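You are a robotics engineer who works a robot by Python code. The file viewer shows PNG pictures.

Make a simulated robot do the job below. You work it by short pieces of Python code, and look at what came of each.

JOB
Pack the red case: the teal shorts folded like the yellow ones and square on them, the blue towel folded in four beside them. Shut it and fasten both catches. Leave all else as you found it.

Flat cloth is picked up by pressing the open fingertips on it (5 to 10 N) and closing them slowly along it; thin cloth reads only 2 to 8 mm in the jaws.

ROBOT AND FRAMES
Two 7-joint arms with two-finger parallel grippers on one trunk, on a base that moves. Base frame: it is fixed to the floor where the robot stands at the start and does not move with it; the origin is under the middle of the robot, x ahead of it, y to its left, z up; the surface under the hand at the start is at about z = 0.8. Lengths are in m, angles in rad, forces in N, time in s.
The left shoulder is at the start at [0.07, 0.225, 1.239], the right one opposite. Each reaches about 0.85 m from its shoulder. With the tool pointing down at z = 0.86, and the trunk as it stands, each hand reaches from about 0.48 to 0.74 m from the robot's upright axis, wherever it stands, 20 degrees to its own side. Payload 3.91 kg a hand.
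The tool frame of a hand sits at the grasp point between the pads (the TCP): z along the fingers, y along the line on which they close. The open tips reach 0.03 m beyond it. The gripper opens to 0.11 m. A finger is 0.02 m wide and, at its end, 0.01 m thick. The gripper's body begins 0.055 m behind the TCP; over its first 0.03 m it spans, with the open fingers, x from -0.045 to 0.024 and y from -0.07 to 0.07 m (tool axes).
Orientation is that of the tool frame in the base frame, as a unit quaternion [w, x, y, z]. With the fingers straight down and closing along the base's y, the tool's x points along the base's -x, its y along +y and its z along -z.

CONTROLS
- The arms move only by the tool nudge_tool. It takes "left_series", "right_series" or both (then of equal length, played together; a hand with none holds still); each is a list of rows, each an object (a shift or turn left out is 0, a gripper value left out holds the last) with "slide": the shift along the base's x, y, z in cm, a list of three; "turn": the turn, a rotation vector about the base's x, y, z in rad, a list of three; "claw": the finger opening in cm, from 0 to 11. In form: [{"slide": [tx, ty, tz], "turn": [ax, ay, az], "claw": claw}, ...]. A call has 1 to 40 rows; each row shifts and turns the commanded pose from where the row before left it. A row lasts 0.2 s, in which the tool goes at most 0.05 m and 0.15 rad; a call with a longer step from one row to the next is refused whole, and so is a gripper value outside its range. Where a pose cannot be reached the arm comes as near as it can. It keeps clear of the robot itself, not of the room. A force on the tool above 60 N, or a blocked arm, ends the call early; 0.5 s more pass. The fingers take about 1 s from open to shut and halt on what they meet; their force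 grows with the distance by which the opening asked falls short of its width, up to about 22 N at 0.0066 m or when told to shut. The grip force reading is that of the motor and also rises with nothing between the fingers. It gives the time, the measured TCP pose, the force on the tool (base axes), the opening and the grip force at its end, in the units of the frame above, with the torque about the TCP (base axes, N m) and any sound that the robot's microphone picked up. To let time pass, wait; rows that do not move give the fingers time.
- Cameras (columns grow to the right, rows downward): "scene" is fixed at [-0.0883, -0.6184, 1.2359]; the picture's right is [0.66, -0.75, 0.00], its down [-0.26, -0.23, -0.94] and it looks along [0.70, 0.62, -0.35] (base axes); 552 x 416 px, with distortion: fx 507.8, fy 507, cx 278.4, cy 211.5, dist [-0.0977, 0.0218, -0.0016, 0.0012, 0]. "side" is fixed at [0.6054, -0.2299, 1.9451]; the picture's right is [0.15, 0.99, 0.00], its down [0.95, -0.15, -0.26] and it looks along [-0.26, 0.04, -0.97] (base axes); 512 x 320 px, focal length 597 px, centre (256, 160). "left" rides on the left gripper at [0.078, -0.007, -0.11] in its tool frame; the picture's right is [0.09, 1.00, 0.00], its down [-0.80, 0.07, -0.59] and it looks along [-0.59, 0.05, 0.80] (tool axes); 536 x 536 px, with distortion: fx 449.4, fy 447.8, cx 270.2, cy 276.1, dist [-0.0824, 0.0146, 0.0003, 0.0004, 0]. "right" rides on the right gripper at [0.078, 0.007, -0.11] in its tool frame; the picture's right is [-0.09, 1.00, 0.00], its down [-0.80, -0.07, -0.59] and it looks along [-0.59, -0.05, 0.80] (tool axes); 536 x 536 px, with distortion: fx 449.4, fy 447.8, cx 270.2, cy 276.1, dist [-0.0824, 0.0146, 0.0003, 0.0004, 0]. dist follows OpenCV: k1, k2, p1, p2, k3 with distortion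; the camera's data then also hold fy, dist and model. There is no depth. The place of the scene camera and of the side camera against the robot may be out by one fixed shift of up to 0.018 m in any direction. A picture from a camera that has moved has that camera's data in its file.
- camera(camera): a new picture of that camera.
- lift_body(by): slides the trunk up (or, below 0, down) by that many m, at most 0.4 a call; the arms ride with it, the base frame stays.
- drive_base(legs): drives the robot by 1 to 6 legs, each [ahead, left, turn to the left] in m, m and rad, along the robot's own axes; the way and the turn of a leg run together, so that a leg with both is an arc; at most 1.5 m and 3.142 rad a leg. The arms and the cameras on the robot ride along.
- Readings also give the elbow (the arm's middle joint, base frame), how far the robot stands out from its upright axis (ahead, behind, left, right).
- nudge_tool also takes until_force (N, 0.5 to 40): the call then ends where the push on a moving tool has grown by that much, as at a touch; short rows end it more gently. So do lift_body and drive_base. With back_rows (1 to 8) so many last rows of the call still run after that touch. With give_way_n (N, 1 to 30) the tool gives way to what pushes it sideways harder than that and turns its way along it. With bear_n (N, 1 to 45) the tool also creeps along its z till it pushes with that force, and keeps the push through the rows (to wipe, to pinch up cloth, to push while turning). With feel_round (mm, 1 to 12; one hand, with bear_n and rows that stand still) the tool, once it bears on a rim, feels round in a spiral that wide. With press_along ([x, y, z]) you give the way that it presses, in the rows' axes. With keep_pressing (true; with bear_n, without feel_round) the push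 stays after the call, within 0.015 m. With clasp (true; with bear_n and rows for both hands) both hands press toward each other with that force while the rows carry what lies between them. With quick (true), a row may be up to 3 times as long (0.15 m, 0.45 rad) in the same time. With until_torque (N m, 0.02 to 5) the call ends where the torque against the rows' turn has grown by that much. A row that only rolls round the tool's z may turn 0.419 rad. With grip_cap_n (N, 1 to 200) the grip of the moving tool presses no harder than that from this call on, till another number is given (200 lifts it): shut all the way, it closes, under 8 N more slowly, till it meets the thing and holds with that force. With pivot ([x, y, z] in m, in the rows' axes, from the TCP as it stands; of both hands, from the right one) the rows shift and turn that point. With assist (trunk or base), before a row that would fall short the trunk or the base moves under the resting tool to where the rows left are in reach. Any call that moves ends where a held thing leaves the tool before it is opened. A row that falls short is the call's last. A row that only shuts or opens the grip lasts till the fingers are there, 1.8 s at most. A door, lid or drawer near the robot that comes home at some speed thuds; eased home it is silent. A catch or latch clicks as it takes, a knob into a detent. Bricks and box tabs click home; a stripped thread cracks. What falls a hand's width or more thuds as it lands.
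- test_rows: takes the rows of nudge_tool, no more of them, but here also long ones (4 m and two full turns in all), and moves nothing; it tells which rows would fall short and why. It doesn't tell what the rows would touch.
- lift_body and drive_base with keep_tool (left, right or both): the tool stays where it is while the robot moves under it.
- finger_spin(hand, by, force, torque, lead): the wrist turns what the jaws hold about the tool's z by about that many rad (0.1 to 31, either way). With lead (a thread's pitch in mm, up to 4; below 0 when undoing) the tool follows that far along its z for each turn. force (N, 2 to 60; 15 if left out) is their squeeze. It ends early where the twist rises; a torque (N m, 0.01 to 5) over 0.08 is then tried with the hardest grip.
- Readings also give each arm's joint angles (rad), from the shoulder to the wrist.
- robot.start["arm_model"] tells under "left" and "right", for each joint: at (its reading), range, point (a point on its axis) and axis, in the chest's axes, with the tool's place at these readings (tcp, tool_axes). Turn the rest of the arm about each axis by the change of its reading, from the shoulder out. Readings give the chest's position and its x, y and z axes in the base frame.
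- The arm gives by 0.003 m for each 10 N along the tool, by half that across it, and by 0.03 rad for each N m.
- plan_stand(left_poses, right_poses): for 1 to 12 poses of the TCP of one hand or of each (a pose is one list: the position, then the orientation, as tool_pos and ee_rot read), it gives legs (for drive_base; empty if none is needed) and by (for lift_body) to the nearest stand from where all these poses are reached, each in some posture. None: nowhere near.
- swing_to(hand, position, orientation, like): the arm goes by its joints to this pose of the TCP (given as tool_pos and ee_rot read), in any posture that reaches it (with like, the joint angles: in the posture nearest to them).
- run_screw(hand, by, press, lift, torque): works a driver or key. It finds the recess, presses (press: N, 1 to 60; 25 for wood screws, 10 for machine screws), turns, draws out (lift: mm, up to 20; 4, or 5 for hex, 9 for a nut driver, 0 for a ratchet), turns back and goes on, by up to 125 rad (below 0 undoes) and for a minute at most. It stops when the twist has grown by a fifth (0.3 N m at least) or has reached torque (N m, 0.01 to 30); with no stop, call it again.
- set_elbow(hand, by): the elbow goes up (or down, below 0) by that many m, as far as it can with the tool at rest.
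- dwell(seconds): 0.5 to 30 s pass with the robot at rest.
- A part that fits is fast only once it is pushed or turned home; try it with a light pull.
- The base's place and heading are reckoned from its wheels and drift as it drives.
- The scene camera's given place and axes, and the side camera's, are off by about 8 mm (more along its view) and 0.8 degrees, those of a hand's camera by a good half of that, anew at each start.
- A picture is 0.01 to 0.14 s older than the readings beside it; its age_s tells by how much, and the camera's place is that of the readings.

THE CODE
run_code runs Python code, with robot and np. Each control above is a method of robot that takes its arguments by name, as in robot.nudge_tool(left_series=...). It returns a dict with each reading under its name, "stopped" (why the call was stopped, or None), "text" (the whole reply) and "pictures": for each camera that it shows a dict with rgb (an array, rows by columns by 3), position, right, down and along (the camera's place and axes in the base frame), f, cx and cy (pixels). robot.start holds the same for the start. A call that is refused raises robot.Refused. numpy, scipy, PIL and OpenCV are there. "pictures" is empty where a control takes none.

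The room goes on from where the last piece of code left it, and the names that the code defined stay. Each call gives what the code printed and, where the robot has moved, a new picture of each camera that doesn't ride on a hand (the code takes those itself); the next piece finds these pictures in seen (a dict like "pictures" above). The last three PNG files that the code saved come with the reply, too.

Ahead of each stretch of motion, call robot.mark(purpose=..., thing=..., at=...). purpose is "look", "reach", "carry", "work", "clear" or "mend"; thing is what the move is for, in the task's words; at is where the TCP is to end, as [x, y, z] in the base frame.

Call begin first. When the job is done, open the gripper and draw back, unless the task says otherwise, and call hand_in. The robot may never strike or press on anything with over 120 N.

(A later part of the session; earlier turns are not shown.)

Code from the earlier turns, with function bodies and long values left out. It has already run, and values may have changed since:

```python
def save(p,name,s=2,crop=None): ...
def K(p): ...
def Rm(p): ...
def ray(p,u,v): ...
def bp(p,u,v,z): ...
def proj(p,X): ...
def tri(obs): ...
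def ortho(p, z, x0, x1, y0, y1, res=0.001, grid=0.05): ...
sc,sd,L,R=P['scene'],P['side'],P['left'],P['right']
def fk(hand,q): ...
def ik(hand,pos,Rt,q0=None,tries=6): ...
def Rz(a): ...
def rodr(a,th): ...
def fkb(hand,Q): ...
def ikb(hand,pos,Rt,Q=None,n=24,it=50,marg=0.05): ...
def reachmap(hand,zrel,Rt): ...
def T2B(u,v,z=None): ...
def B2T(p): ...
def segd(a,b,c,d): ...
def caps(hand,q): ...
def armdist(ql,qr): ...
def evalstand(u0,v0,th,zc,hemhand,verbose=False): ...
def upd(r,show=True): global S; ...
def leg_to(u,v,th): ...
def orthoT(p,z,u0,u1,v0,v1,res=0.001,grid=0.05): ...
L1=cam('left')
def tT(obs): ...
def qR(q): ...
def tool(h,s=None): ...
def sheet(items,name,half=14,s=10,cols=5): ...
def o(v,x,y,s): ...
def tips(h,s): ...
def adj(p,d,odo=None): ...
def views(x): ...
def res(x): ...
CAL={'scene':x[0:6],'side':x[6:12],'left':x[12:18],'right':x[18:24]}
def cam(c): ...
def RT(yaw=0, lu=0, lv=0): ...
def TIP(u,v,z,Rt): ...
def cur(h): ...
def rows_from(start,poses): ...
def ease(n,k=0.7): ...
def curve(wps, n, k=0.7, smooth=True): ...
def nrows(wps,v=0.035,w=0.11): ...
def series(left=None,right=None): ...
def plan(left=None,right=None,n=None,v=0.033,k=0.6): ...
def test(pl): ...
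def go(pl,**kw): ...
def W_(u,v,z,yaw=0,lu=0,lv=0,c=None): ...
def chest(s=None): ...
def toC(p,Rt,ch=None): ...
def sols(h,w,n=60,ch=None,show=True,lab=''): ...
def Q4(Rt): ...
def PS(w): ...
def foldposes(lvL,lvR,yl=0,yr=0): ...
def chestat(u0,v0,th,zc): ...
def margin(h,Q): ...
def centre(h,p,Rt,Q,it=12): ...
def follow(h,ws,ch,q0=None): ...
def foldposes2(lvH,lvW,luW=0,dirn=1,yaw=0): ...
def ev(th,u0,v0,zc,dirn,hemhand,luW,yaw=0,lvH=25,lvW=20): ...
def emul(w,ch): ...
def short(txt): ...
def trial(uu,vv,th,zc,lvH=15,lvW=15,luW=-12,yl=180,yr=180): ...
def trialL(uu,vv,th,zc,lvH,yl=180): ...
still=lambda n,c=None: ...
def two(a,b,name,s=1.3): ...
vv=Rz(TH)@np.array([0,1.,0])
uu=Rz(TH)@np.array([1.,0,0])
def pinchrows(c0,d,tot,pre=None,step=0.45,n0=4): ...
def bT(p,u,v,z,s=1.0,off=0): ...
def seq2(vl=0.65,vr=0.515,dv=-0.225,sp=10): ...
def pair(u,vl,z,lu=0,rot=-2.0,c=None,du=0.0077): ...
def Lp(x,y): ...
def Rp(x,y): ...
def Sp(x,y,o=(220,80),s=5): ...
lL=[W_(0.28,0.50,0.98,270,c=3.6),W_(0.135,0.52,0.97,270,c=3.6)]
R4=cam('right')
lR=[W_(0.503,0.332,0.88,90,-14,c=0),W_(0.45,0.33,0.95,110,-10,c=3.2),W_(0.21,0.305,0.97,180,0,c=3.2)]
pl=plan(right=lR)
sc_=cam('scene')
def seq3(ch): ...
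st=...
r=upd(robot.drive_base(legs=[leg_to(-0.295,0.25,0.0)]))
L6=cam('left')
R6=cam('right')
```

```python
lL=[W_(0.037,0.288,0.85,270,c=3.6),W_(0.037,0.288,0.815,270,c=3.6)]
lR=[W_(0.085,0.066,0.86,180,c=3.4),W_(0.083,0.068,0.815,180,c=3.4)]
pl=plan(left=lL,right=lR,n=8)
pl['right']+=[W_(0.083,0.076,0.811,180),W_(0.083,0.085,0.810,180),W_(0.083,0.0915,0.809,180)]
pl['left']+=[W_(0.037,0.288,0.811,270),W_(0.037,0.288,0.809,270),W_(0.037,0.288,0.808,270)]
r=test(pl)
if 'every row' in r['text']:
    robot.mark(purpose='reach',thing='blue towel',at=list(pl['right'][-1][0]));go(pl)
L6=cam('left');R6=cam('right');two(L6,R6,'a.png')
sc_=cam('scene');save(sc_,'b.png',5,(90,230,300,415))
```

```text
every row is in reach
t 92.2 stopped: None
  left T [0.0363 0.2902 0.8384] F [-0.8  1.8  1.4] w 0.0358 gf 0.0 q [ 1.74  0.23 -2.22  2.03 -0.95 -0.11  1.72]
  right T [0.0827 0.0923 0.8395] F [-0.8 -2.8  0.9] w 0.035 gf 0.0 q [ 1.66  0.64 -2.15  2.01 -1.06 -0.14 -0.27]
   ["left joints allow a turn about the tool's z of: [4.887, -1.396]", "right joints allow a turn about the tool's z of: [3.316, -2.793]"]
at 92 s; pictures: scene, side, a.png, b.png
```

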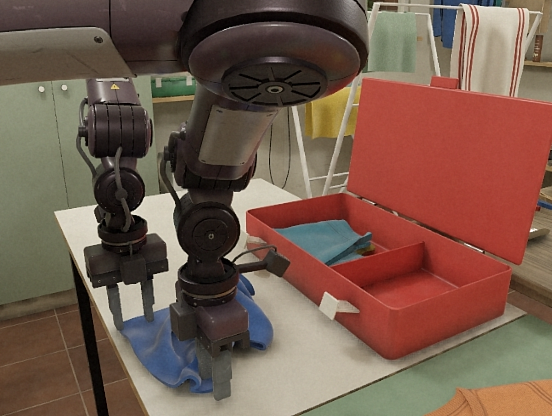

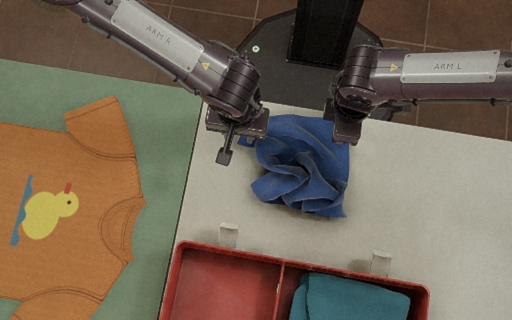

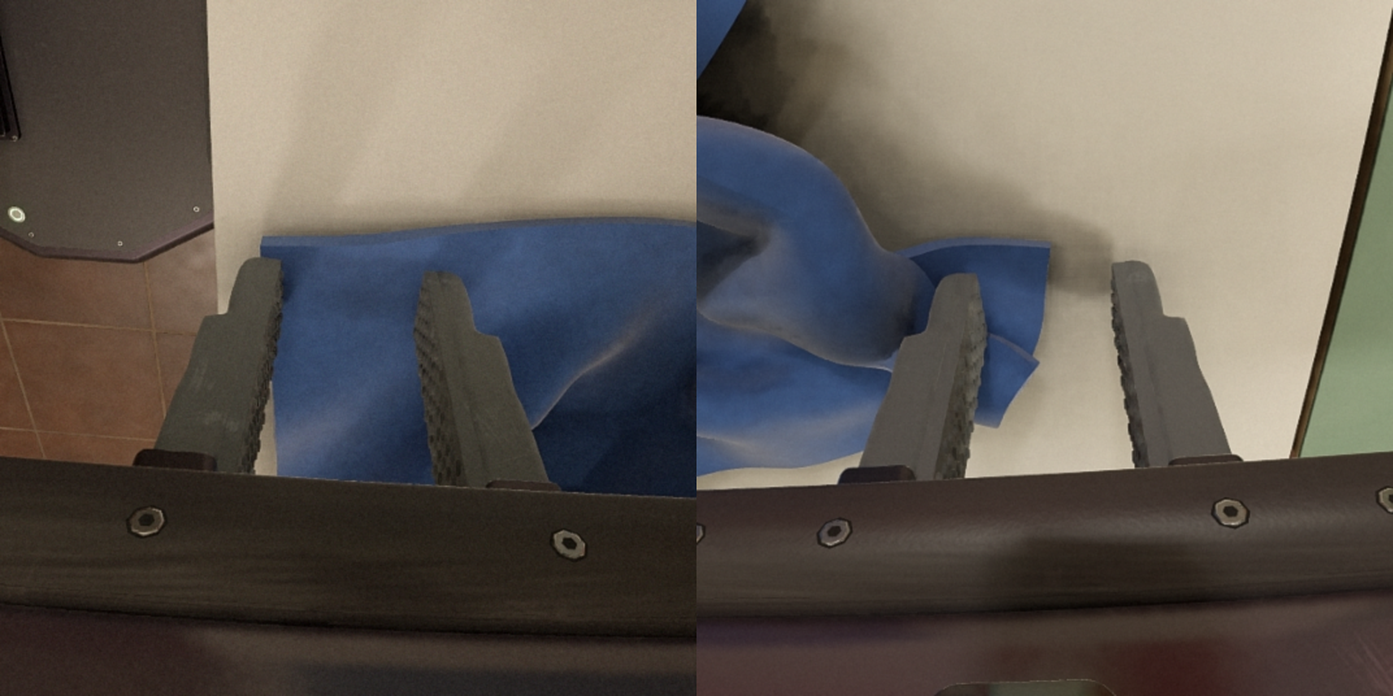

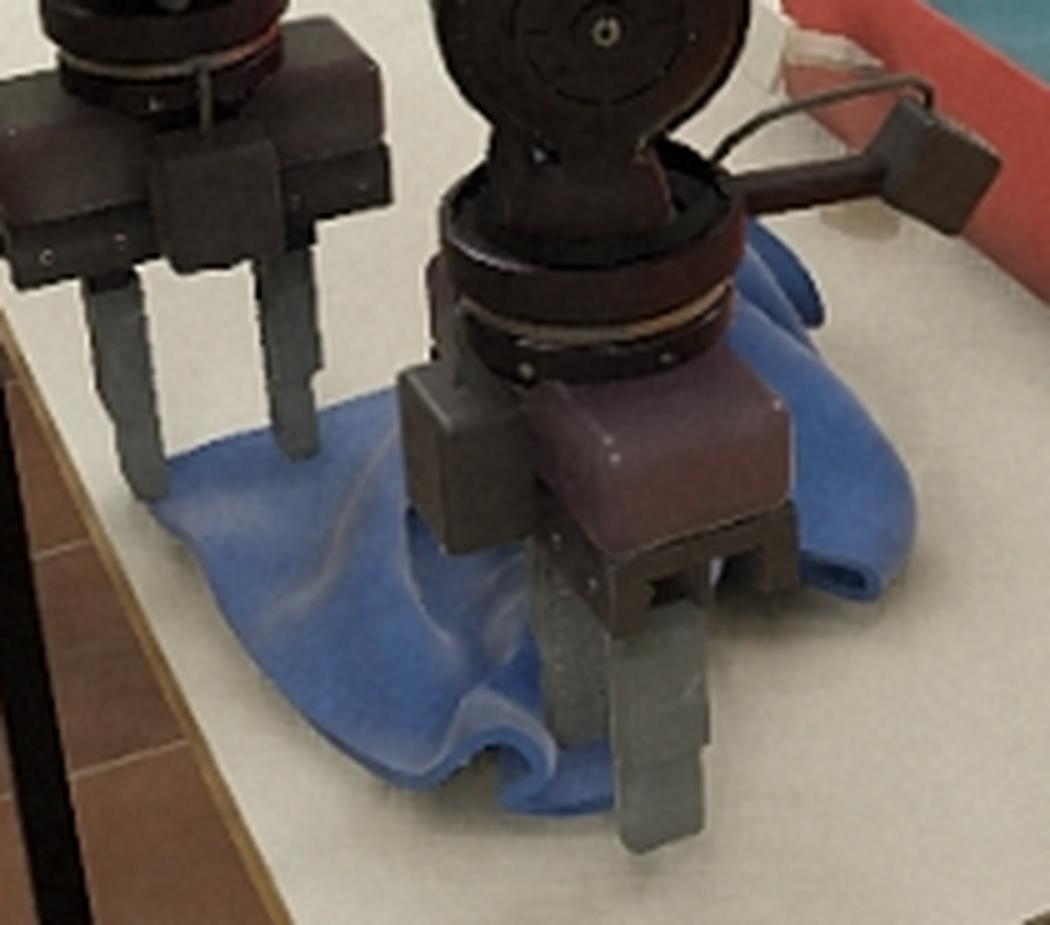

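```python
robot.mark(purpose='reach',thing='blue towel',at=list(T2B(0.083,0.105,0.833)))
rl=pinchrows(3.6,uu,1.4,n0=6,step=0.45);rr_=pinchrows(3.6,vv,1.3,n0=6,step=0.45)
r=upd(robot.nudge_tool(left_series=rl,right_series=rr_,bear_n=7))
L6=cam('left');R6=cam('right');two(L6,R6,'a.png')
sc_=cam('scene');save(sc_,'b.png',5,(90,230,300,415))
```

```text
t 95.7 stopped: None
  left T [0.05   0.2897 0.8347] F [-2.1  1.9  5.1] w 0.0046 gf 21.6 q [ 1.74  0.23 -2.23  1.98 -0.94 -0.09  1.67]
  right T [0.0831 0.1049 0.8369] F [-1.7 -2.3  7.7] w 0.0001 gf 0.0 q [ 1.64  0.6  -2.13  1.98 -1.07 -0.14 -0.24]
   ["left joints allow a turn about the tool's z of: [4.887, -1.396]", "right joints allow a turn about the tool's z of: [3.316, -2.967]"]
at 96 s; pictures: scene, side, a.png, b.png
```

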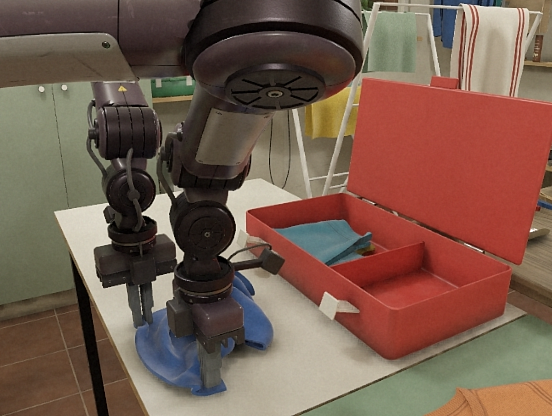

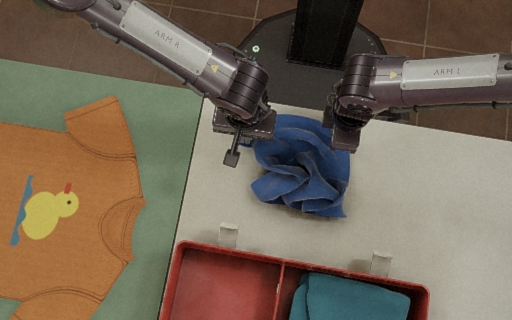

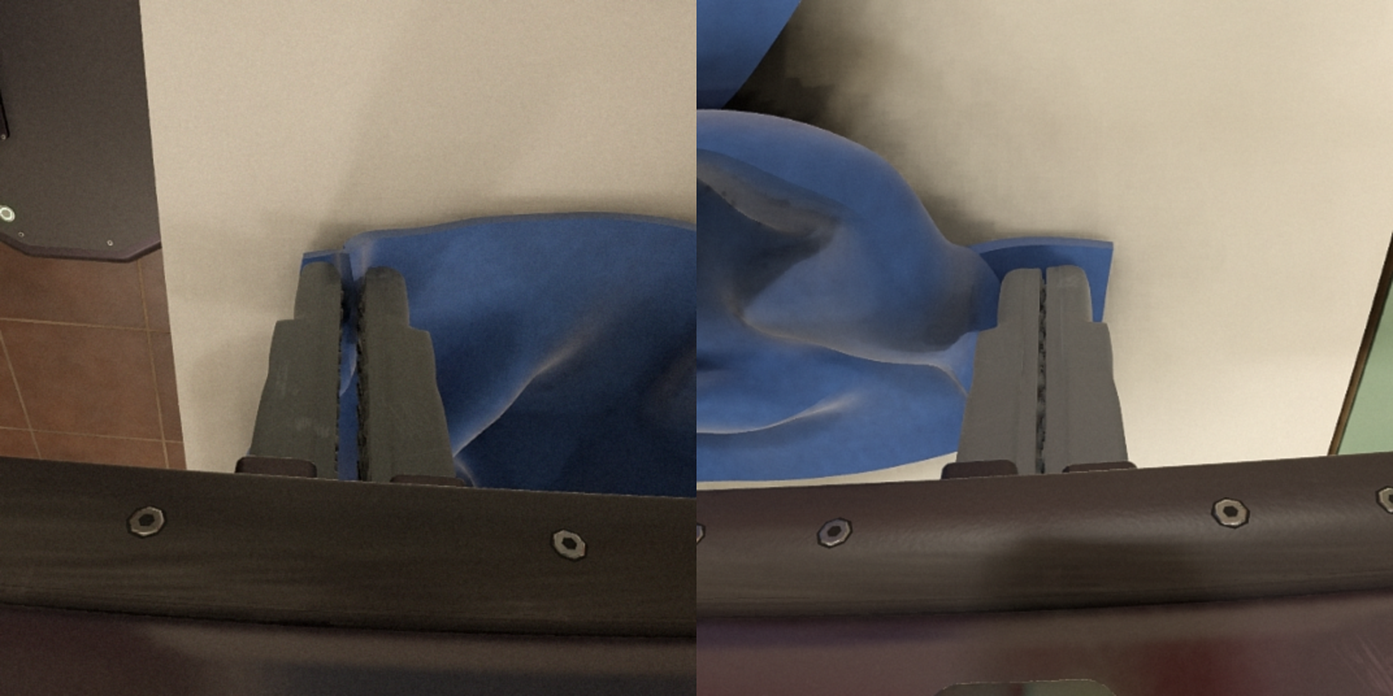

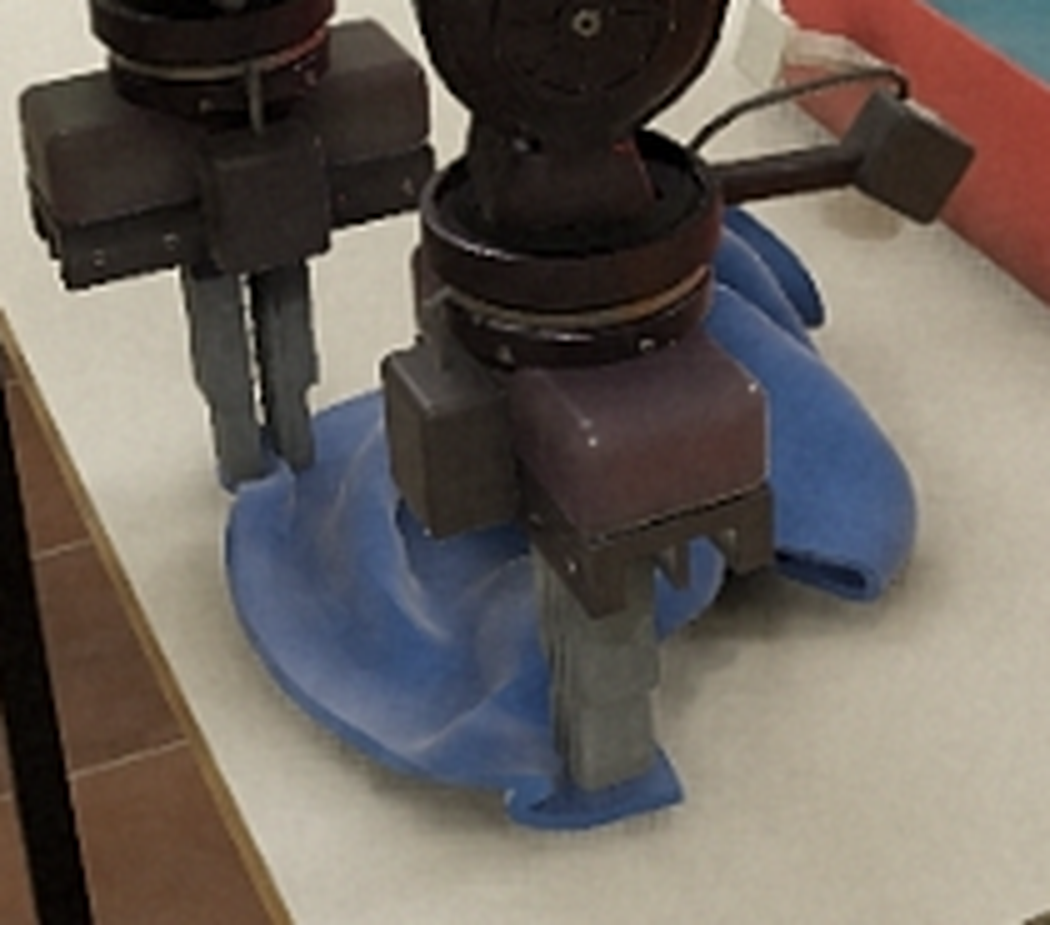

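```python
n=10
d=(T2B(0.066,0.055,0)-T2B(0.083,0.105,0))*100
rows=[{'slide':[float(a) for a in d/n],'turn':[0,0,float(-np.radians(80)/n)]} for _ in range(n)]
robot.mark(purpose='mend',thing='blue towel',at=list(T2B(0.066,0.055,0.837)))
r=upd(robot.nudge_tool(right_series=rows,bear_n=4))
R6=cam('right');save(R6,'a.png',1.6)
sc_=cam('scene');save(sc_,'b.png',5,(90,230,300,415))
orthoT(R6,0.805,-0.02,0.16,0.0,0.2,res=0.00025,grid=0.01).save('c.png')
```

```text
t 98.2 stopped: None
  left T [0.0501 0.2897 0.8346] F [-1.9  2.4  5.9] w 0.0046 gf 22.1 q [ 1.74  0.23 -2.23  1.98 -0.94 -0.09  1.67]
  right T [0.065  0.0548 0.8356] F [0.4 0.4 2. ] w 0.0002 gf 0.0 q [ 1.5   0.86 -1.98  2.07 -1.17 -0.26  0.99]
   ["right joints allow a turn about the tool's z of: [2.094, -4.189]"]
at 98 s; pictures: scene, side, a.png, b.png, c.png
```

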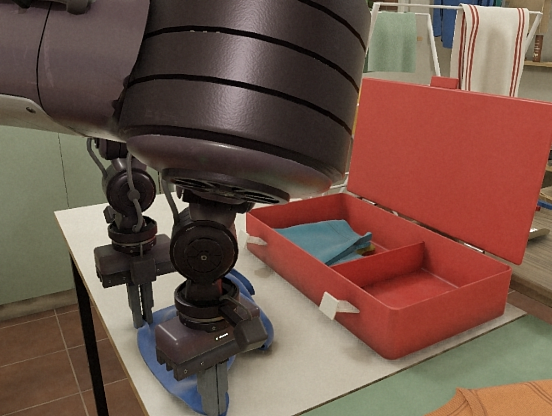

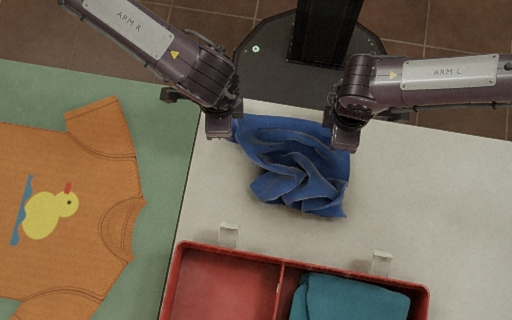

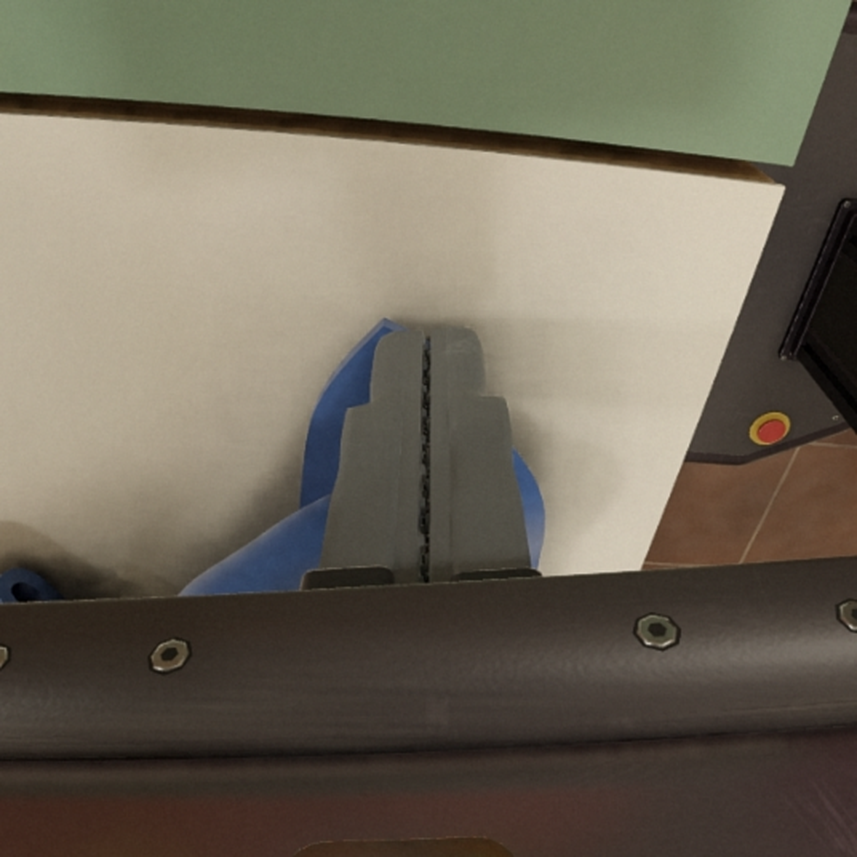

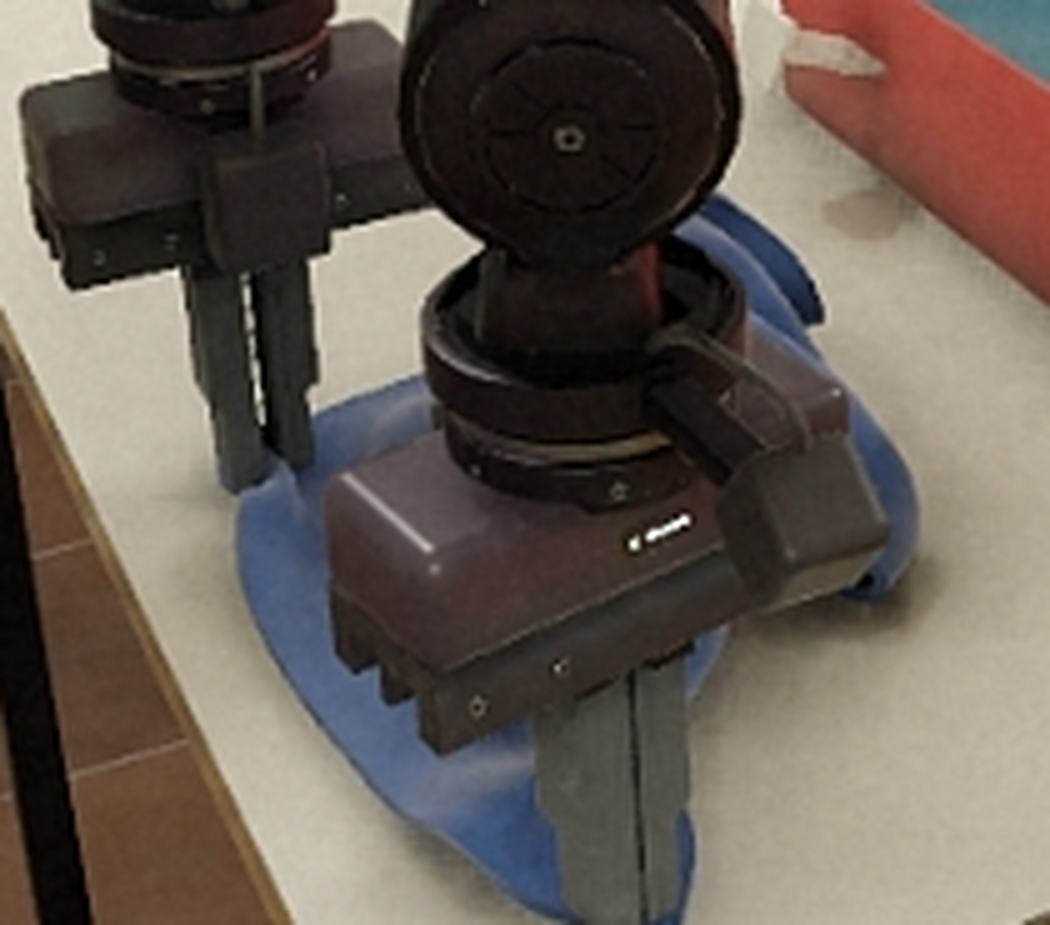

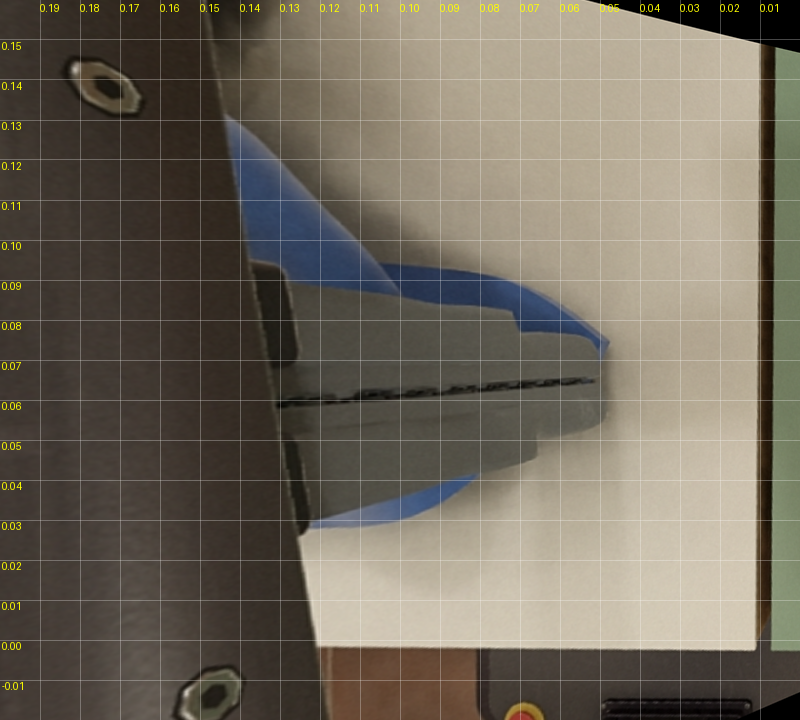

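```python
lR=[W_(0.065,0.056,0.822,100,c=0),W_(0.068,0.064,0.845,105,c=3.6)]
pl=plan(right=lR,n=4)
robot.mark(purpose='mend',thing='blue towel',at=list(lR[-1][0]));go(pl)
R6=cam('right');save(R6,'a.png',1.6)
sc_=cam('scene');save(sc_,'b.png',5,(90,230,300,415))
orthoT(R6,0.805,-0.02,0.16,0.0,0.2,res=0.00025,grid=0.01).save('c.png')
```

```text
t 99.3 stopped: None
  left T [0.0501 0.2897 0.8346] F [-2.   2.2  6. ] w 0.0046 gf 22.3 q [ 1.74  0.23 -2.23  1.98 -0.94 -0.09  1.67]
  right T [0.0684 0.0642 0.8752] F [-0.1 -0.6 -0.7] w 0.0362 gf 0.1 q [ 1.58  0.84 -1.93  2.13 -1.27 -0.19  0.99]
   ["right joints allow a turn about the tool's z of: [1.92, -4.189]"]
at 99 s; pictures: scene, side, a.png, b.png, c.png
```

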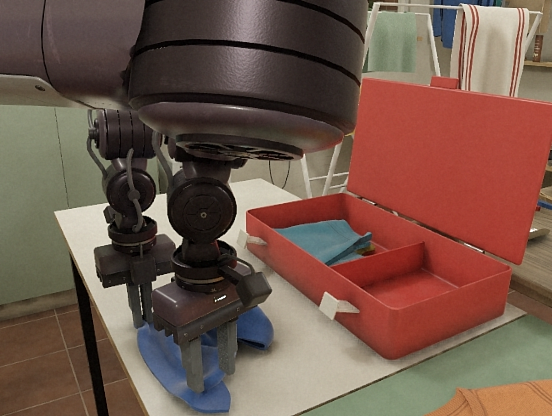

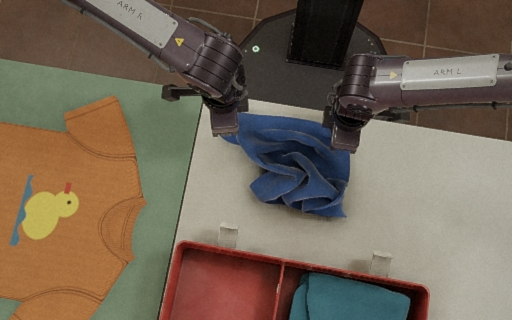

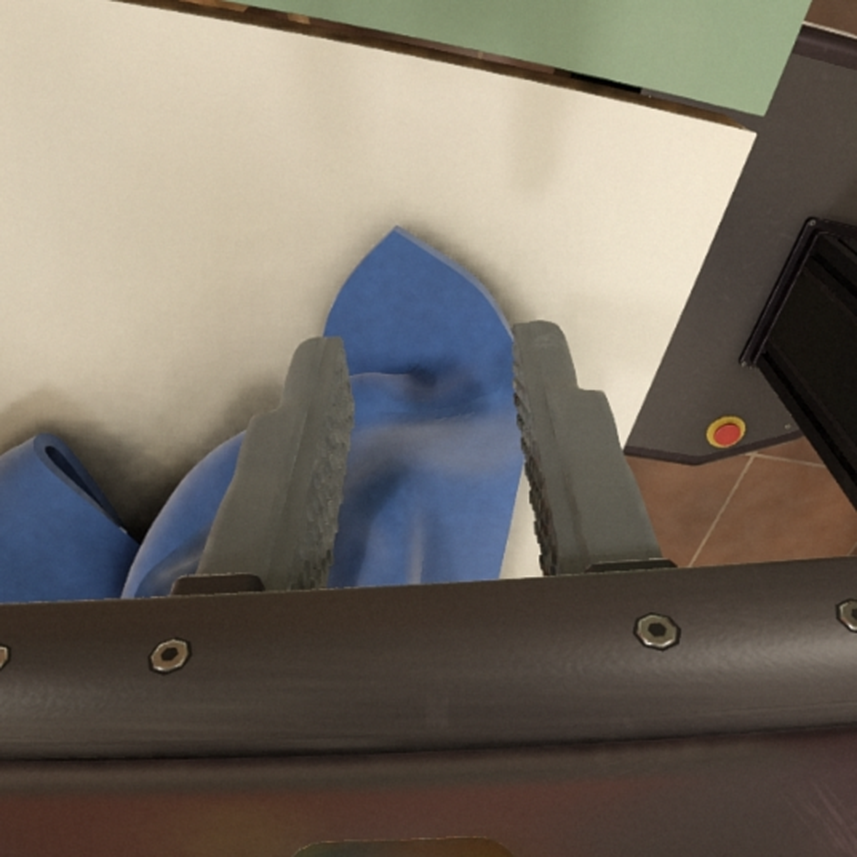

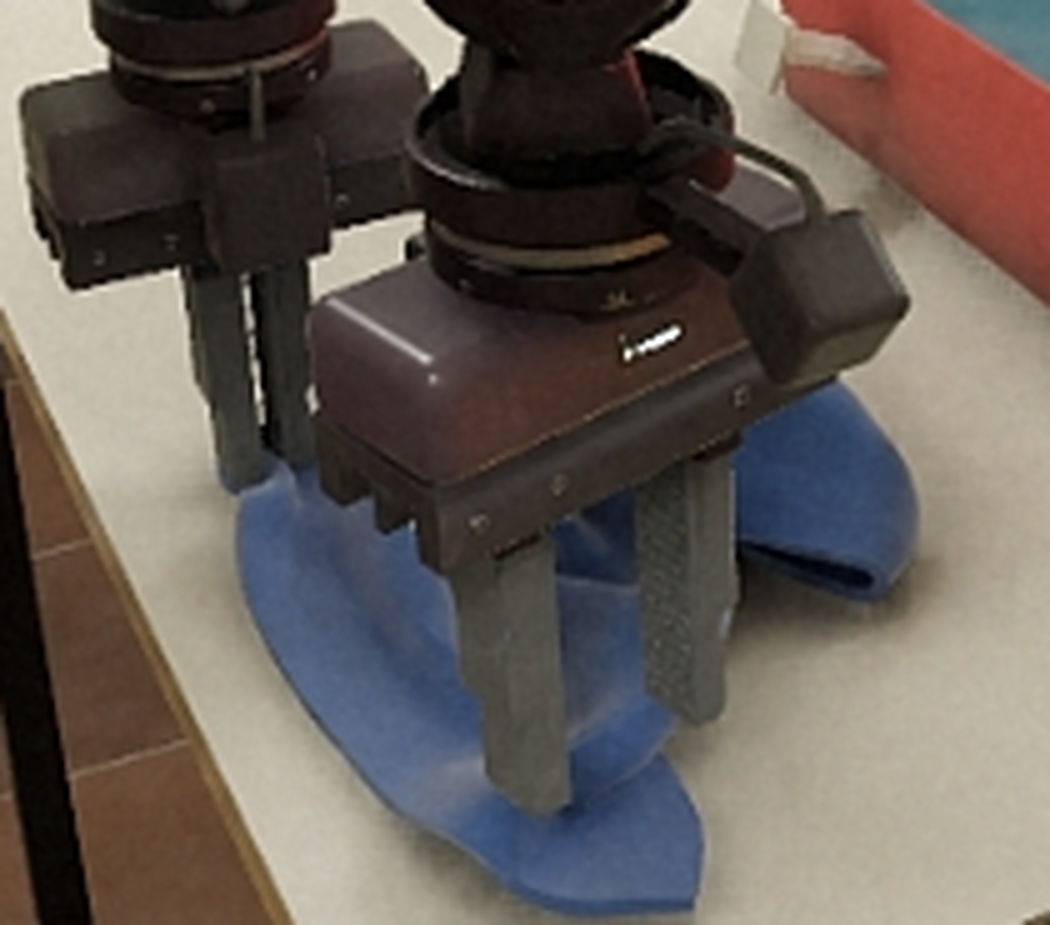

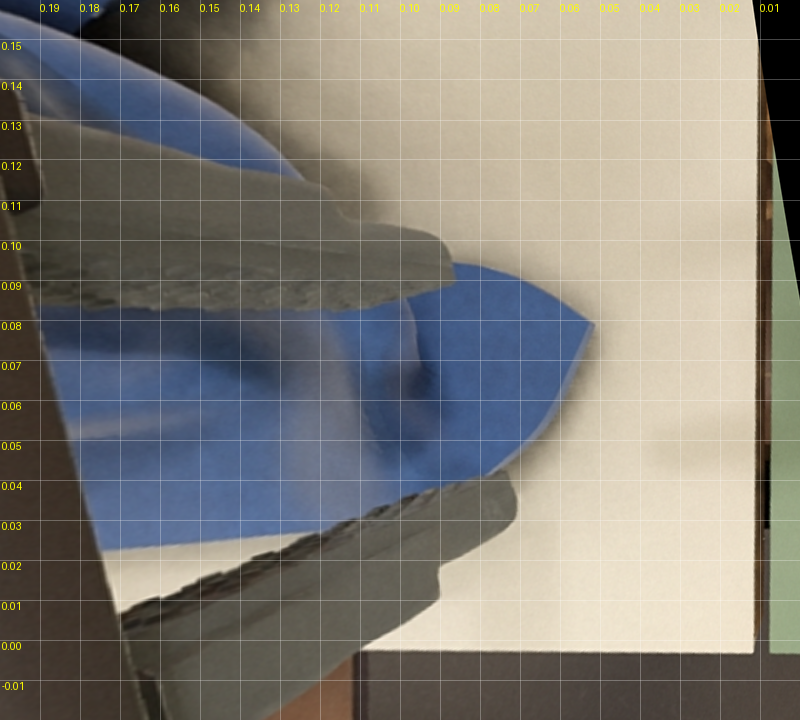

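```python
lR=[W_(0.071,0.076,0.825,103,c=3.3),W_(0.071,0.078,0.808,103,c=3.3)]
robot.mark(purpose='mend',thing='blue towel',at=list(lR[-1][0]));go(plan(right=lR,n=4))
r=upd(robot.nudge_tool(right_series=pinchrows(3.3,vv,0,n0=5,step=0.45),bear_n=7))
R6=cam('right');save(R6,'a.png',1.6)
```

```text
t 100.4 stopped: None
  left T [0.05   0.2897 0.8346] F [-1.8  2.2  5.5] w 0.0046 gf 22.0 q [ 1.74  0.23 -2.23  1.98 -0.94 -0.09  1.67]
  right T [0.0708 0.0781 0.8381] F [ 0.2 -0.4  3.3] w 0.0331 gf 0.2 q [ 1.48  0.77 -1.95  2.04 -1.2  -0.25  1.  ]
   ["right joints allow a turn about the tool's z of: [2.094, -4.189]"]
t 105.0 stopped: None
  left T [0.05   0.2897 0.8346] F [-2.   2.1  5.8] w 0.0046 gf 22.1 q [ 1.73  0.23 -2.23  1.98 -0.94 -0.09  1.67]
  right T [0.0714 0.079  0.8358] F [1.2 0.9 6.9] w 0.0078 gf 14.8 q [ 1.48  0.77 -1.95  2.03 -1.19 -0.26  1.  ]
   ["right joints allow a turn about the tool's z of: [2.094, -4.189]"]
at 105 s; pictures: scene, side, a.png
```

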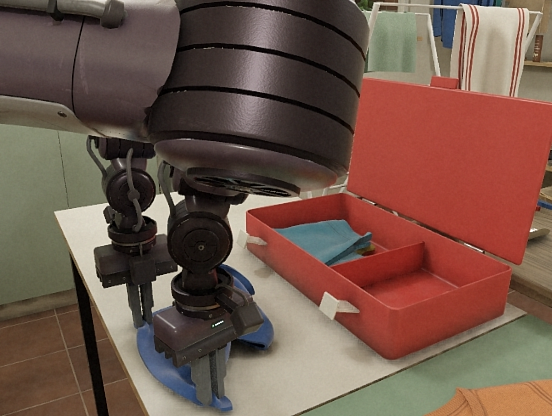

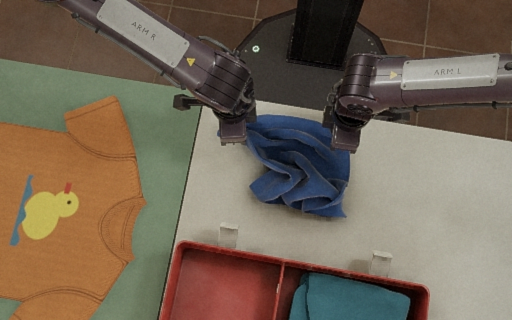

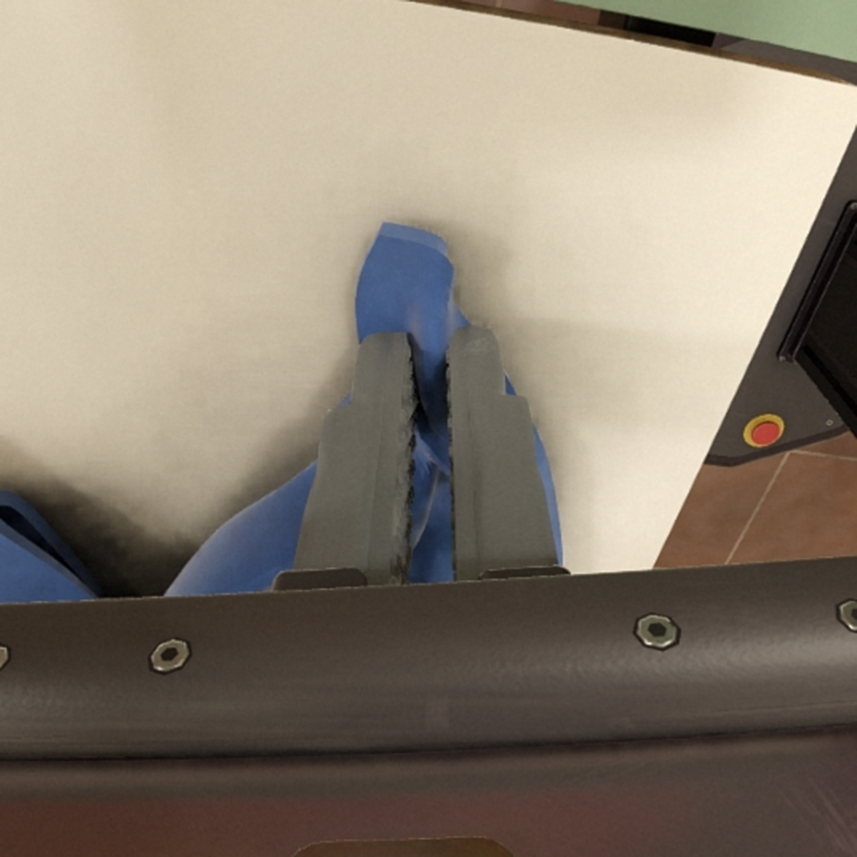

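```python
lL=[W_(0.052,0.305,0.88,270),W_(0.07,0.345,1.02,270),W_(0.085,0.365,1.17,270)]
lR=[W_(0.068,0.085,0.88,95),W_(0.07,0.112,1.02,82),W_(0.085,0.125,1.17,75)]
pl=plan(left=lL,right=lR,n=18);r=test(pl)
if 'every row' in r['text']:
    robot.mark(purpose='work',thing='blue towel',at=list(lR[-1][0]));go(pl)
L6=cam('left');R6=cam('right');two(L6,R6,'a.png')
sc_=cam('scene');save(sc_,'b.png',2.6,(0,0,400,416))
```

```text
every row is in reach
t 109.0 stopped: None
  left T [0.0859 0.365  1.1996] F [-1.8 -2.9  1.3] w 0.0044 gf 21.7 q [ 2.71  0.55 -2.09  2.04 -1.29  0.9   1.37]
  right T [0.0848 0.1259 1.1983] F [-0.2  2.7 -1.3] w 0.007 gf 13.0 q [ 2.68  0.53 -2.06  2.03 -1.29  0.9   1.64]
   ["left joints allow a turn about the tool's z of: [4.363, -1.571]", "right joints allow a turn about the tool's z of: [1.396, -4.712]"]
at 110 s; pictures: scene, side, a.png, b.png
```

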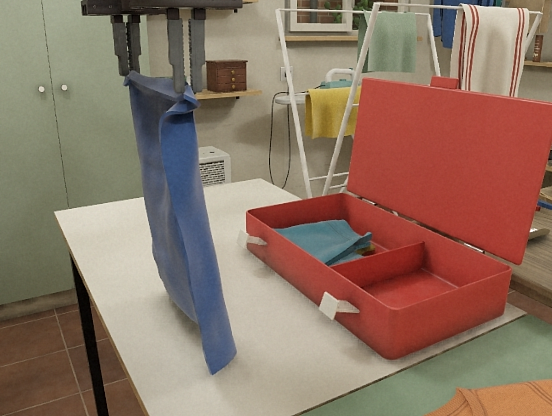

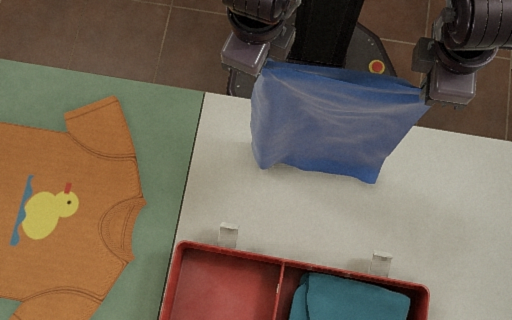

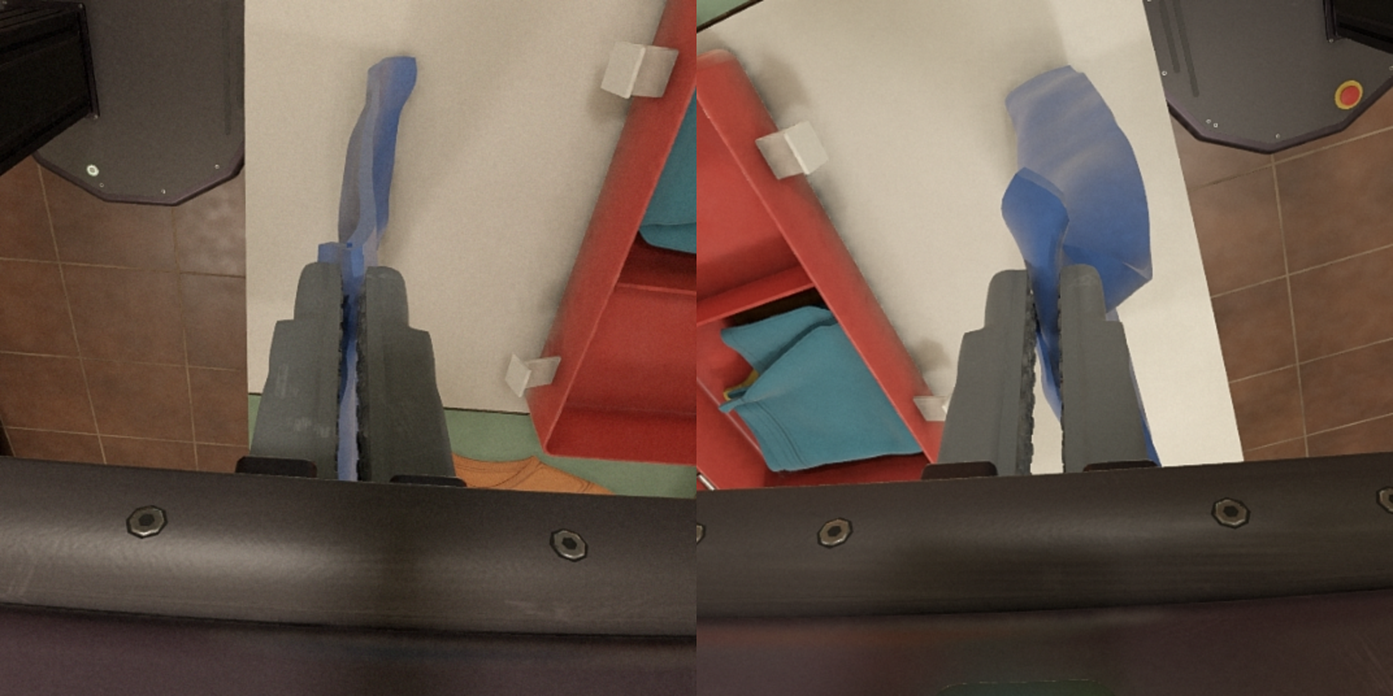

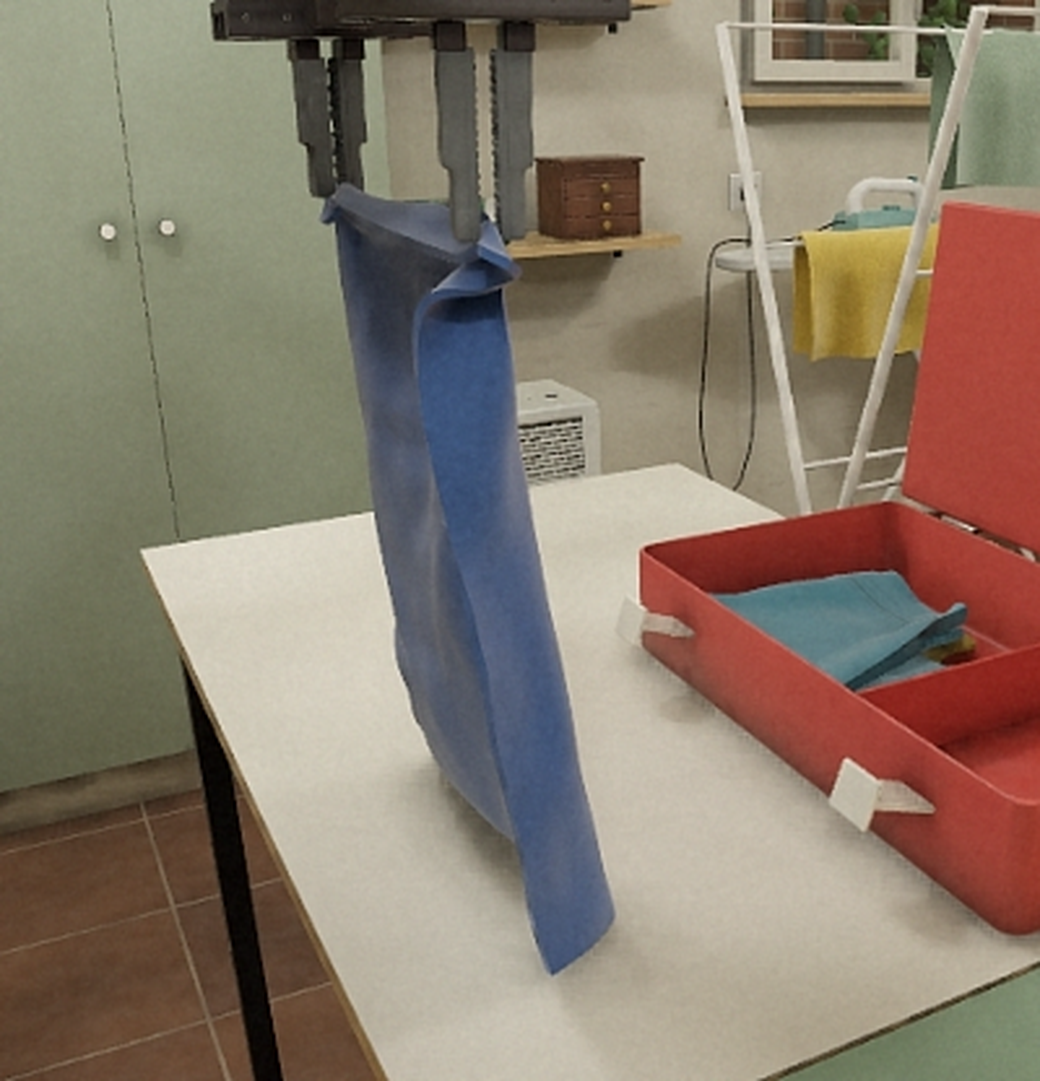

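```python
sd_=cam('side');L4,R4=L6,R6
o26=dict(o=(0,0),s=2.6)
print('bottom right corner',tT([Rp(1070,67),Sp(552,973,**o26)]))
print('bottom right bend',tT([Rp(1007,100),Sp(613,920,**o26),(sd_,261,168)]))
print('bottom left corner',tT([Lp(415,58),(sd_,376,183)]),tT([Lp(370,68),(sd_,376,183)]),tT([Lp(370,68),Sp(437,765,**o26)]))
print('edge bulge',tT([Rp(1150,278),Sp(430,295,**o26)]))
save(sd_,'a.png',5,(220,30,460,220))
save(L6,'b.png',4,(180,20,380,260))
```

```text
bottom right corner (array([0.0795, 0.1317, 0.8003]), [0.0169, 0.0169])
bottom right bend (array([0.1334, 0.1451, 0.8005]), [0.0122, 0.007, 0.0058])
bottom left corner (array([0.1347, 0.3719, 0.8083]), [0.0006, 0.0006]) (array([0.114 , 0.3671, 0.7768]), [0.0168, 0.0168]) (array([0.108 , 0.358 , 0.8024]), [0.0079, 0.0079])
edge bulge (array([0.0609, 0.1439, 1.1461]), [0.0052, 0.0052])
at 111 s; pictures: a.png, b.png
```

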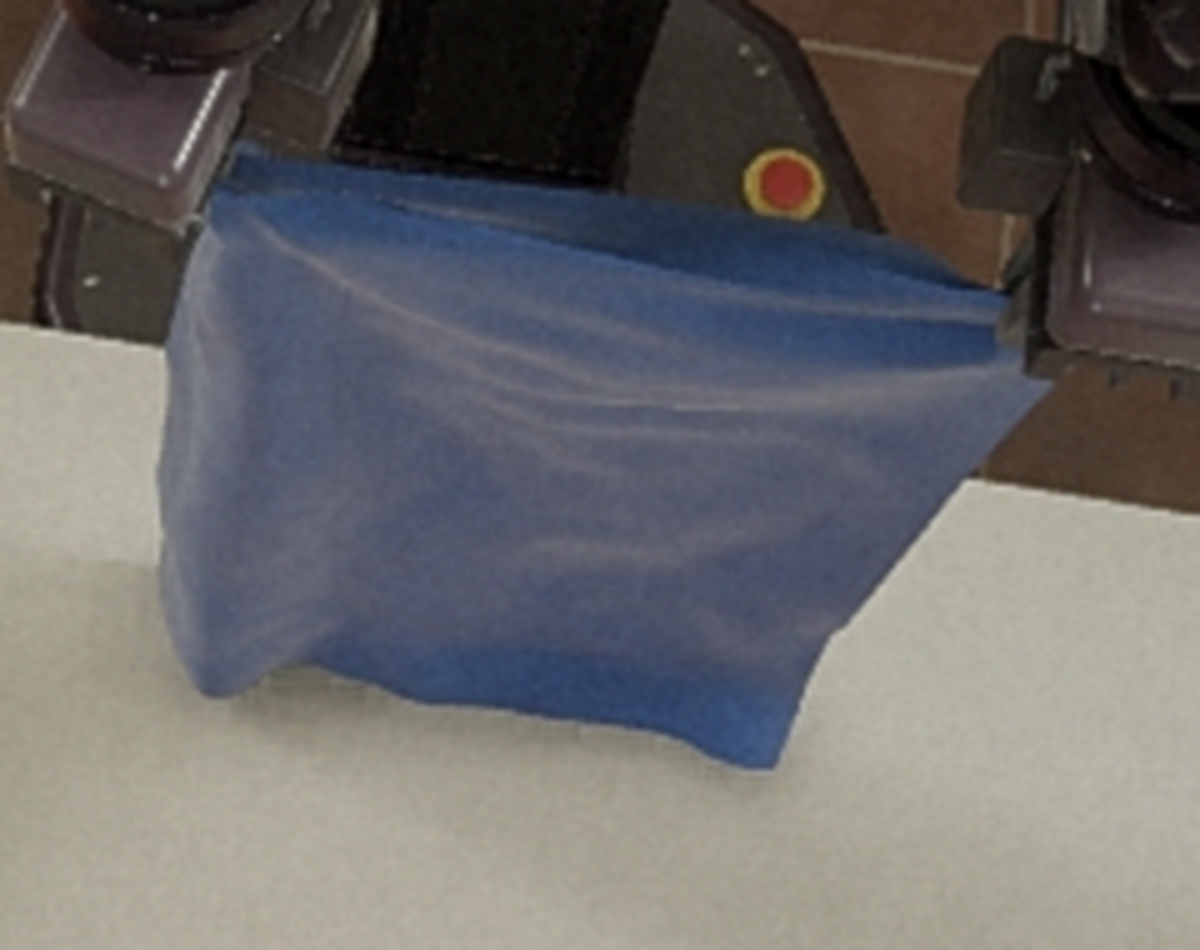

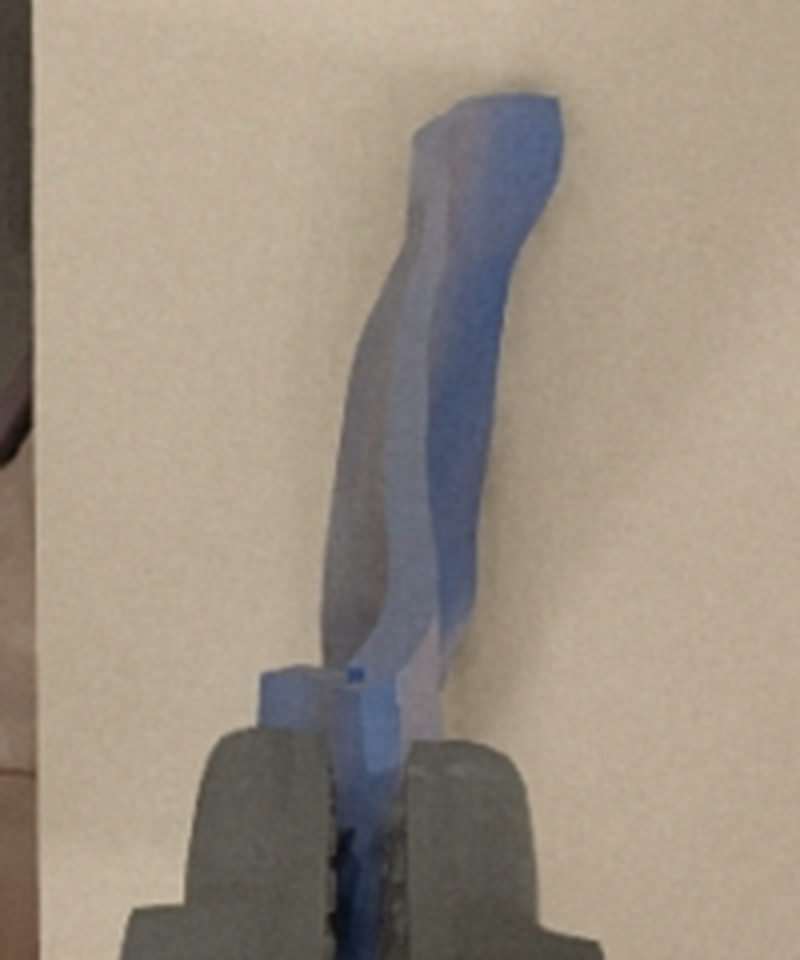

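```python
lL=[W_(0.07,0.372,1.188,270,0,5),W_(0.04,0.378,1.192,270,0,10)]
lR=[W_(0.07,0.135,1.188,85,0,14),W_(0.04,0.143,1.192,95,0,28)]
pl=plan(left=lL,right=lR,n=7,k=1.0);r=test(pl)
if 'every row' in r['text']:
    robot.mark(purpose='work',thing='blue towel',at=list(lR[-1][0]));go(pl)
    L6=cam('left');R6=cam('right');two(L6,R6,'a.png')
    sc_=cam('scene');save(sc_,'b.png',2.6,(0,0,400,416))
    sd_=cam('side');save(sd_,'c.png',5,(220,10,470,200))
```

```text
every row is in reach
t 112.7 stopped: None
  left T [0.0402 0.3842 1.2209] F [-2.3 -2.4 -0.2] w 0.0044 gf 22.4 q [ 2.8   0.82 -2.02  2.21 -1.29  0.96  1.42]
  right T [0.0399 0.1578 1.2182] F [ 1.3  4.2 -0.6] w 0.007 gf 12.6 q [ 2.96 -0.05 -2.14  1.95 -1.36  1.18  1.26]
   ["left joints allow a turn about the tool's z of: [4.363, -1.571]", "right joints allow a turn about the tool's z of: [1.745, -4.189]"]
at 114 s; pictures: scene, side, a.png, b.png, c.png
```

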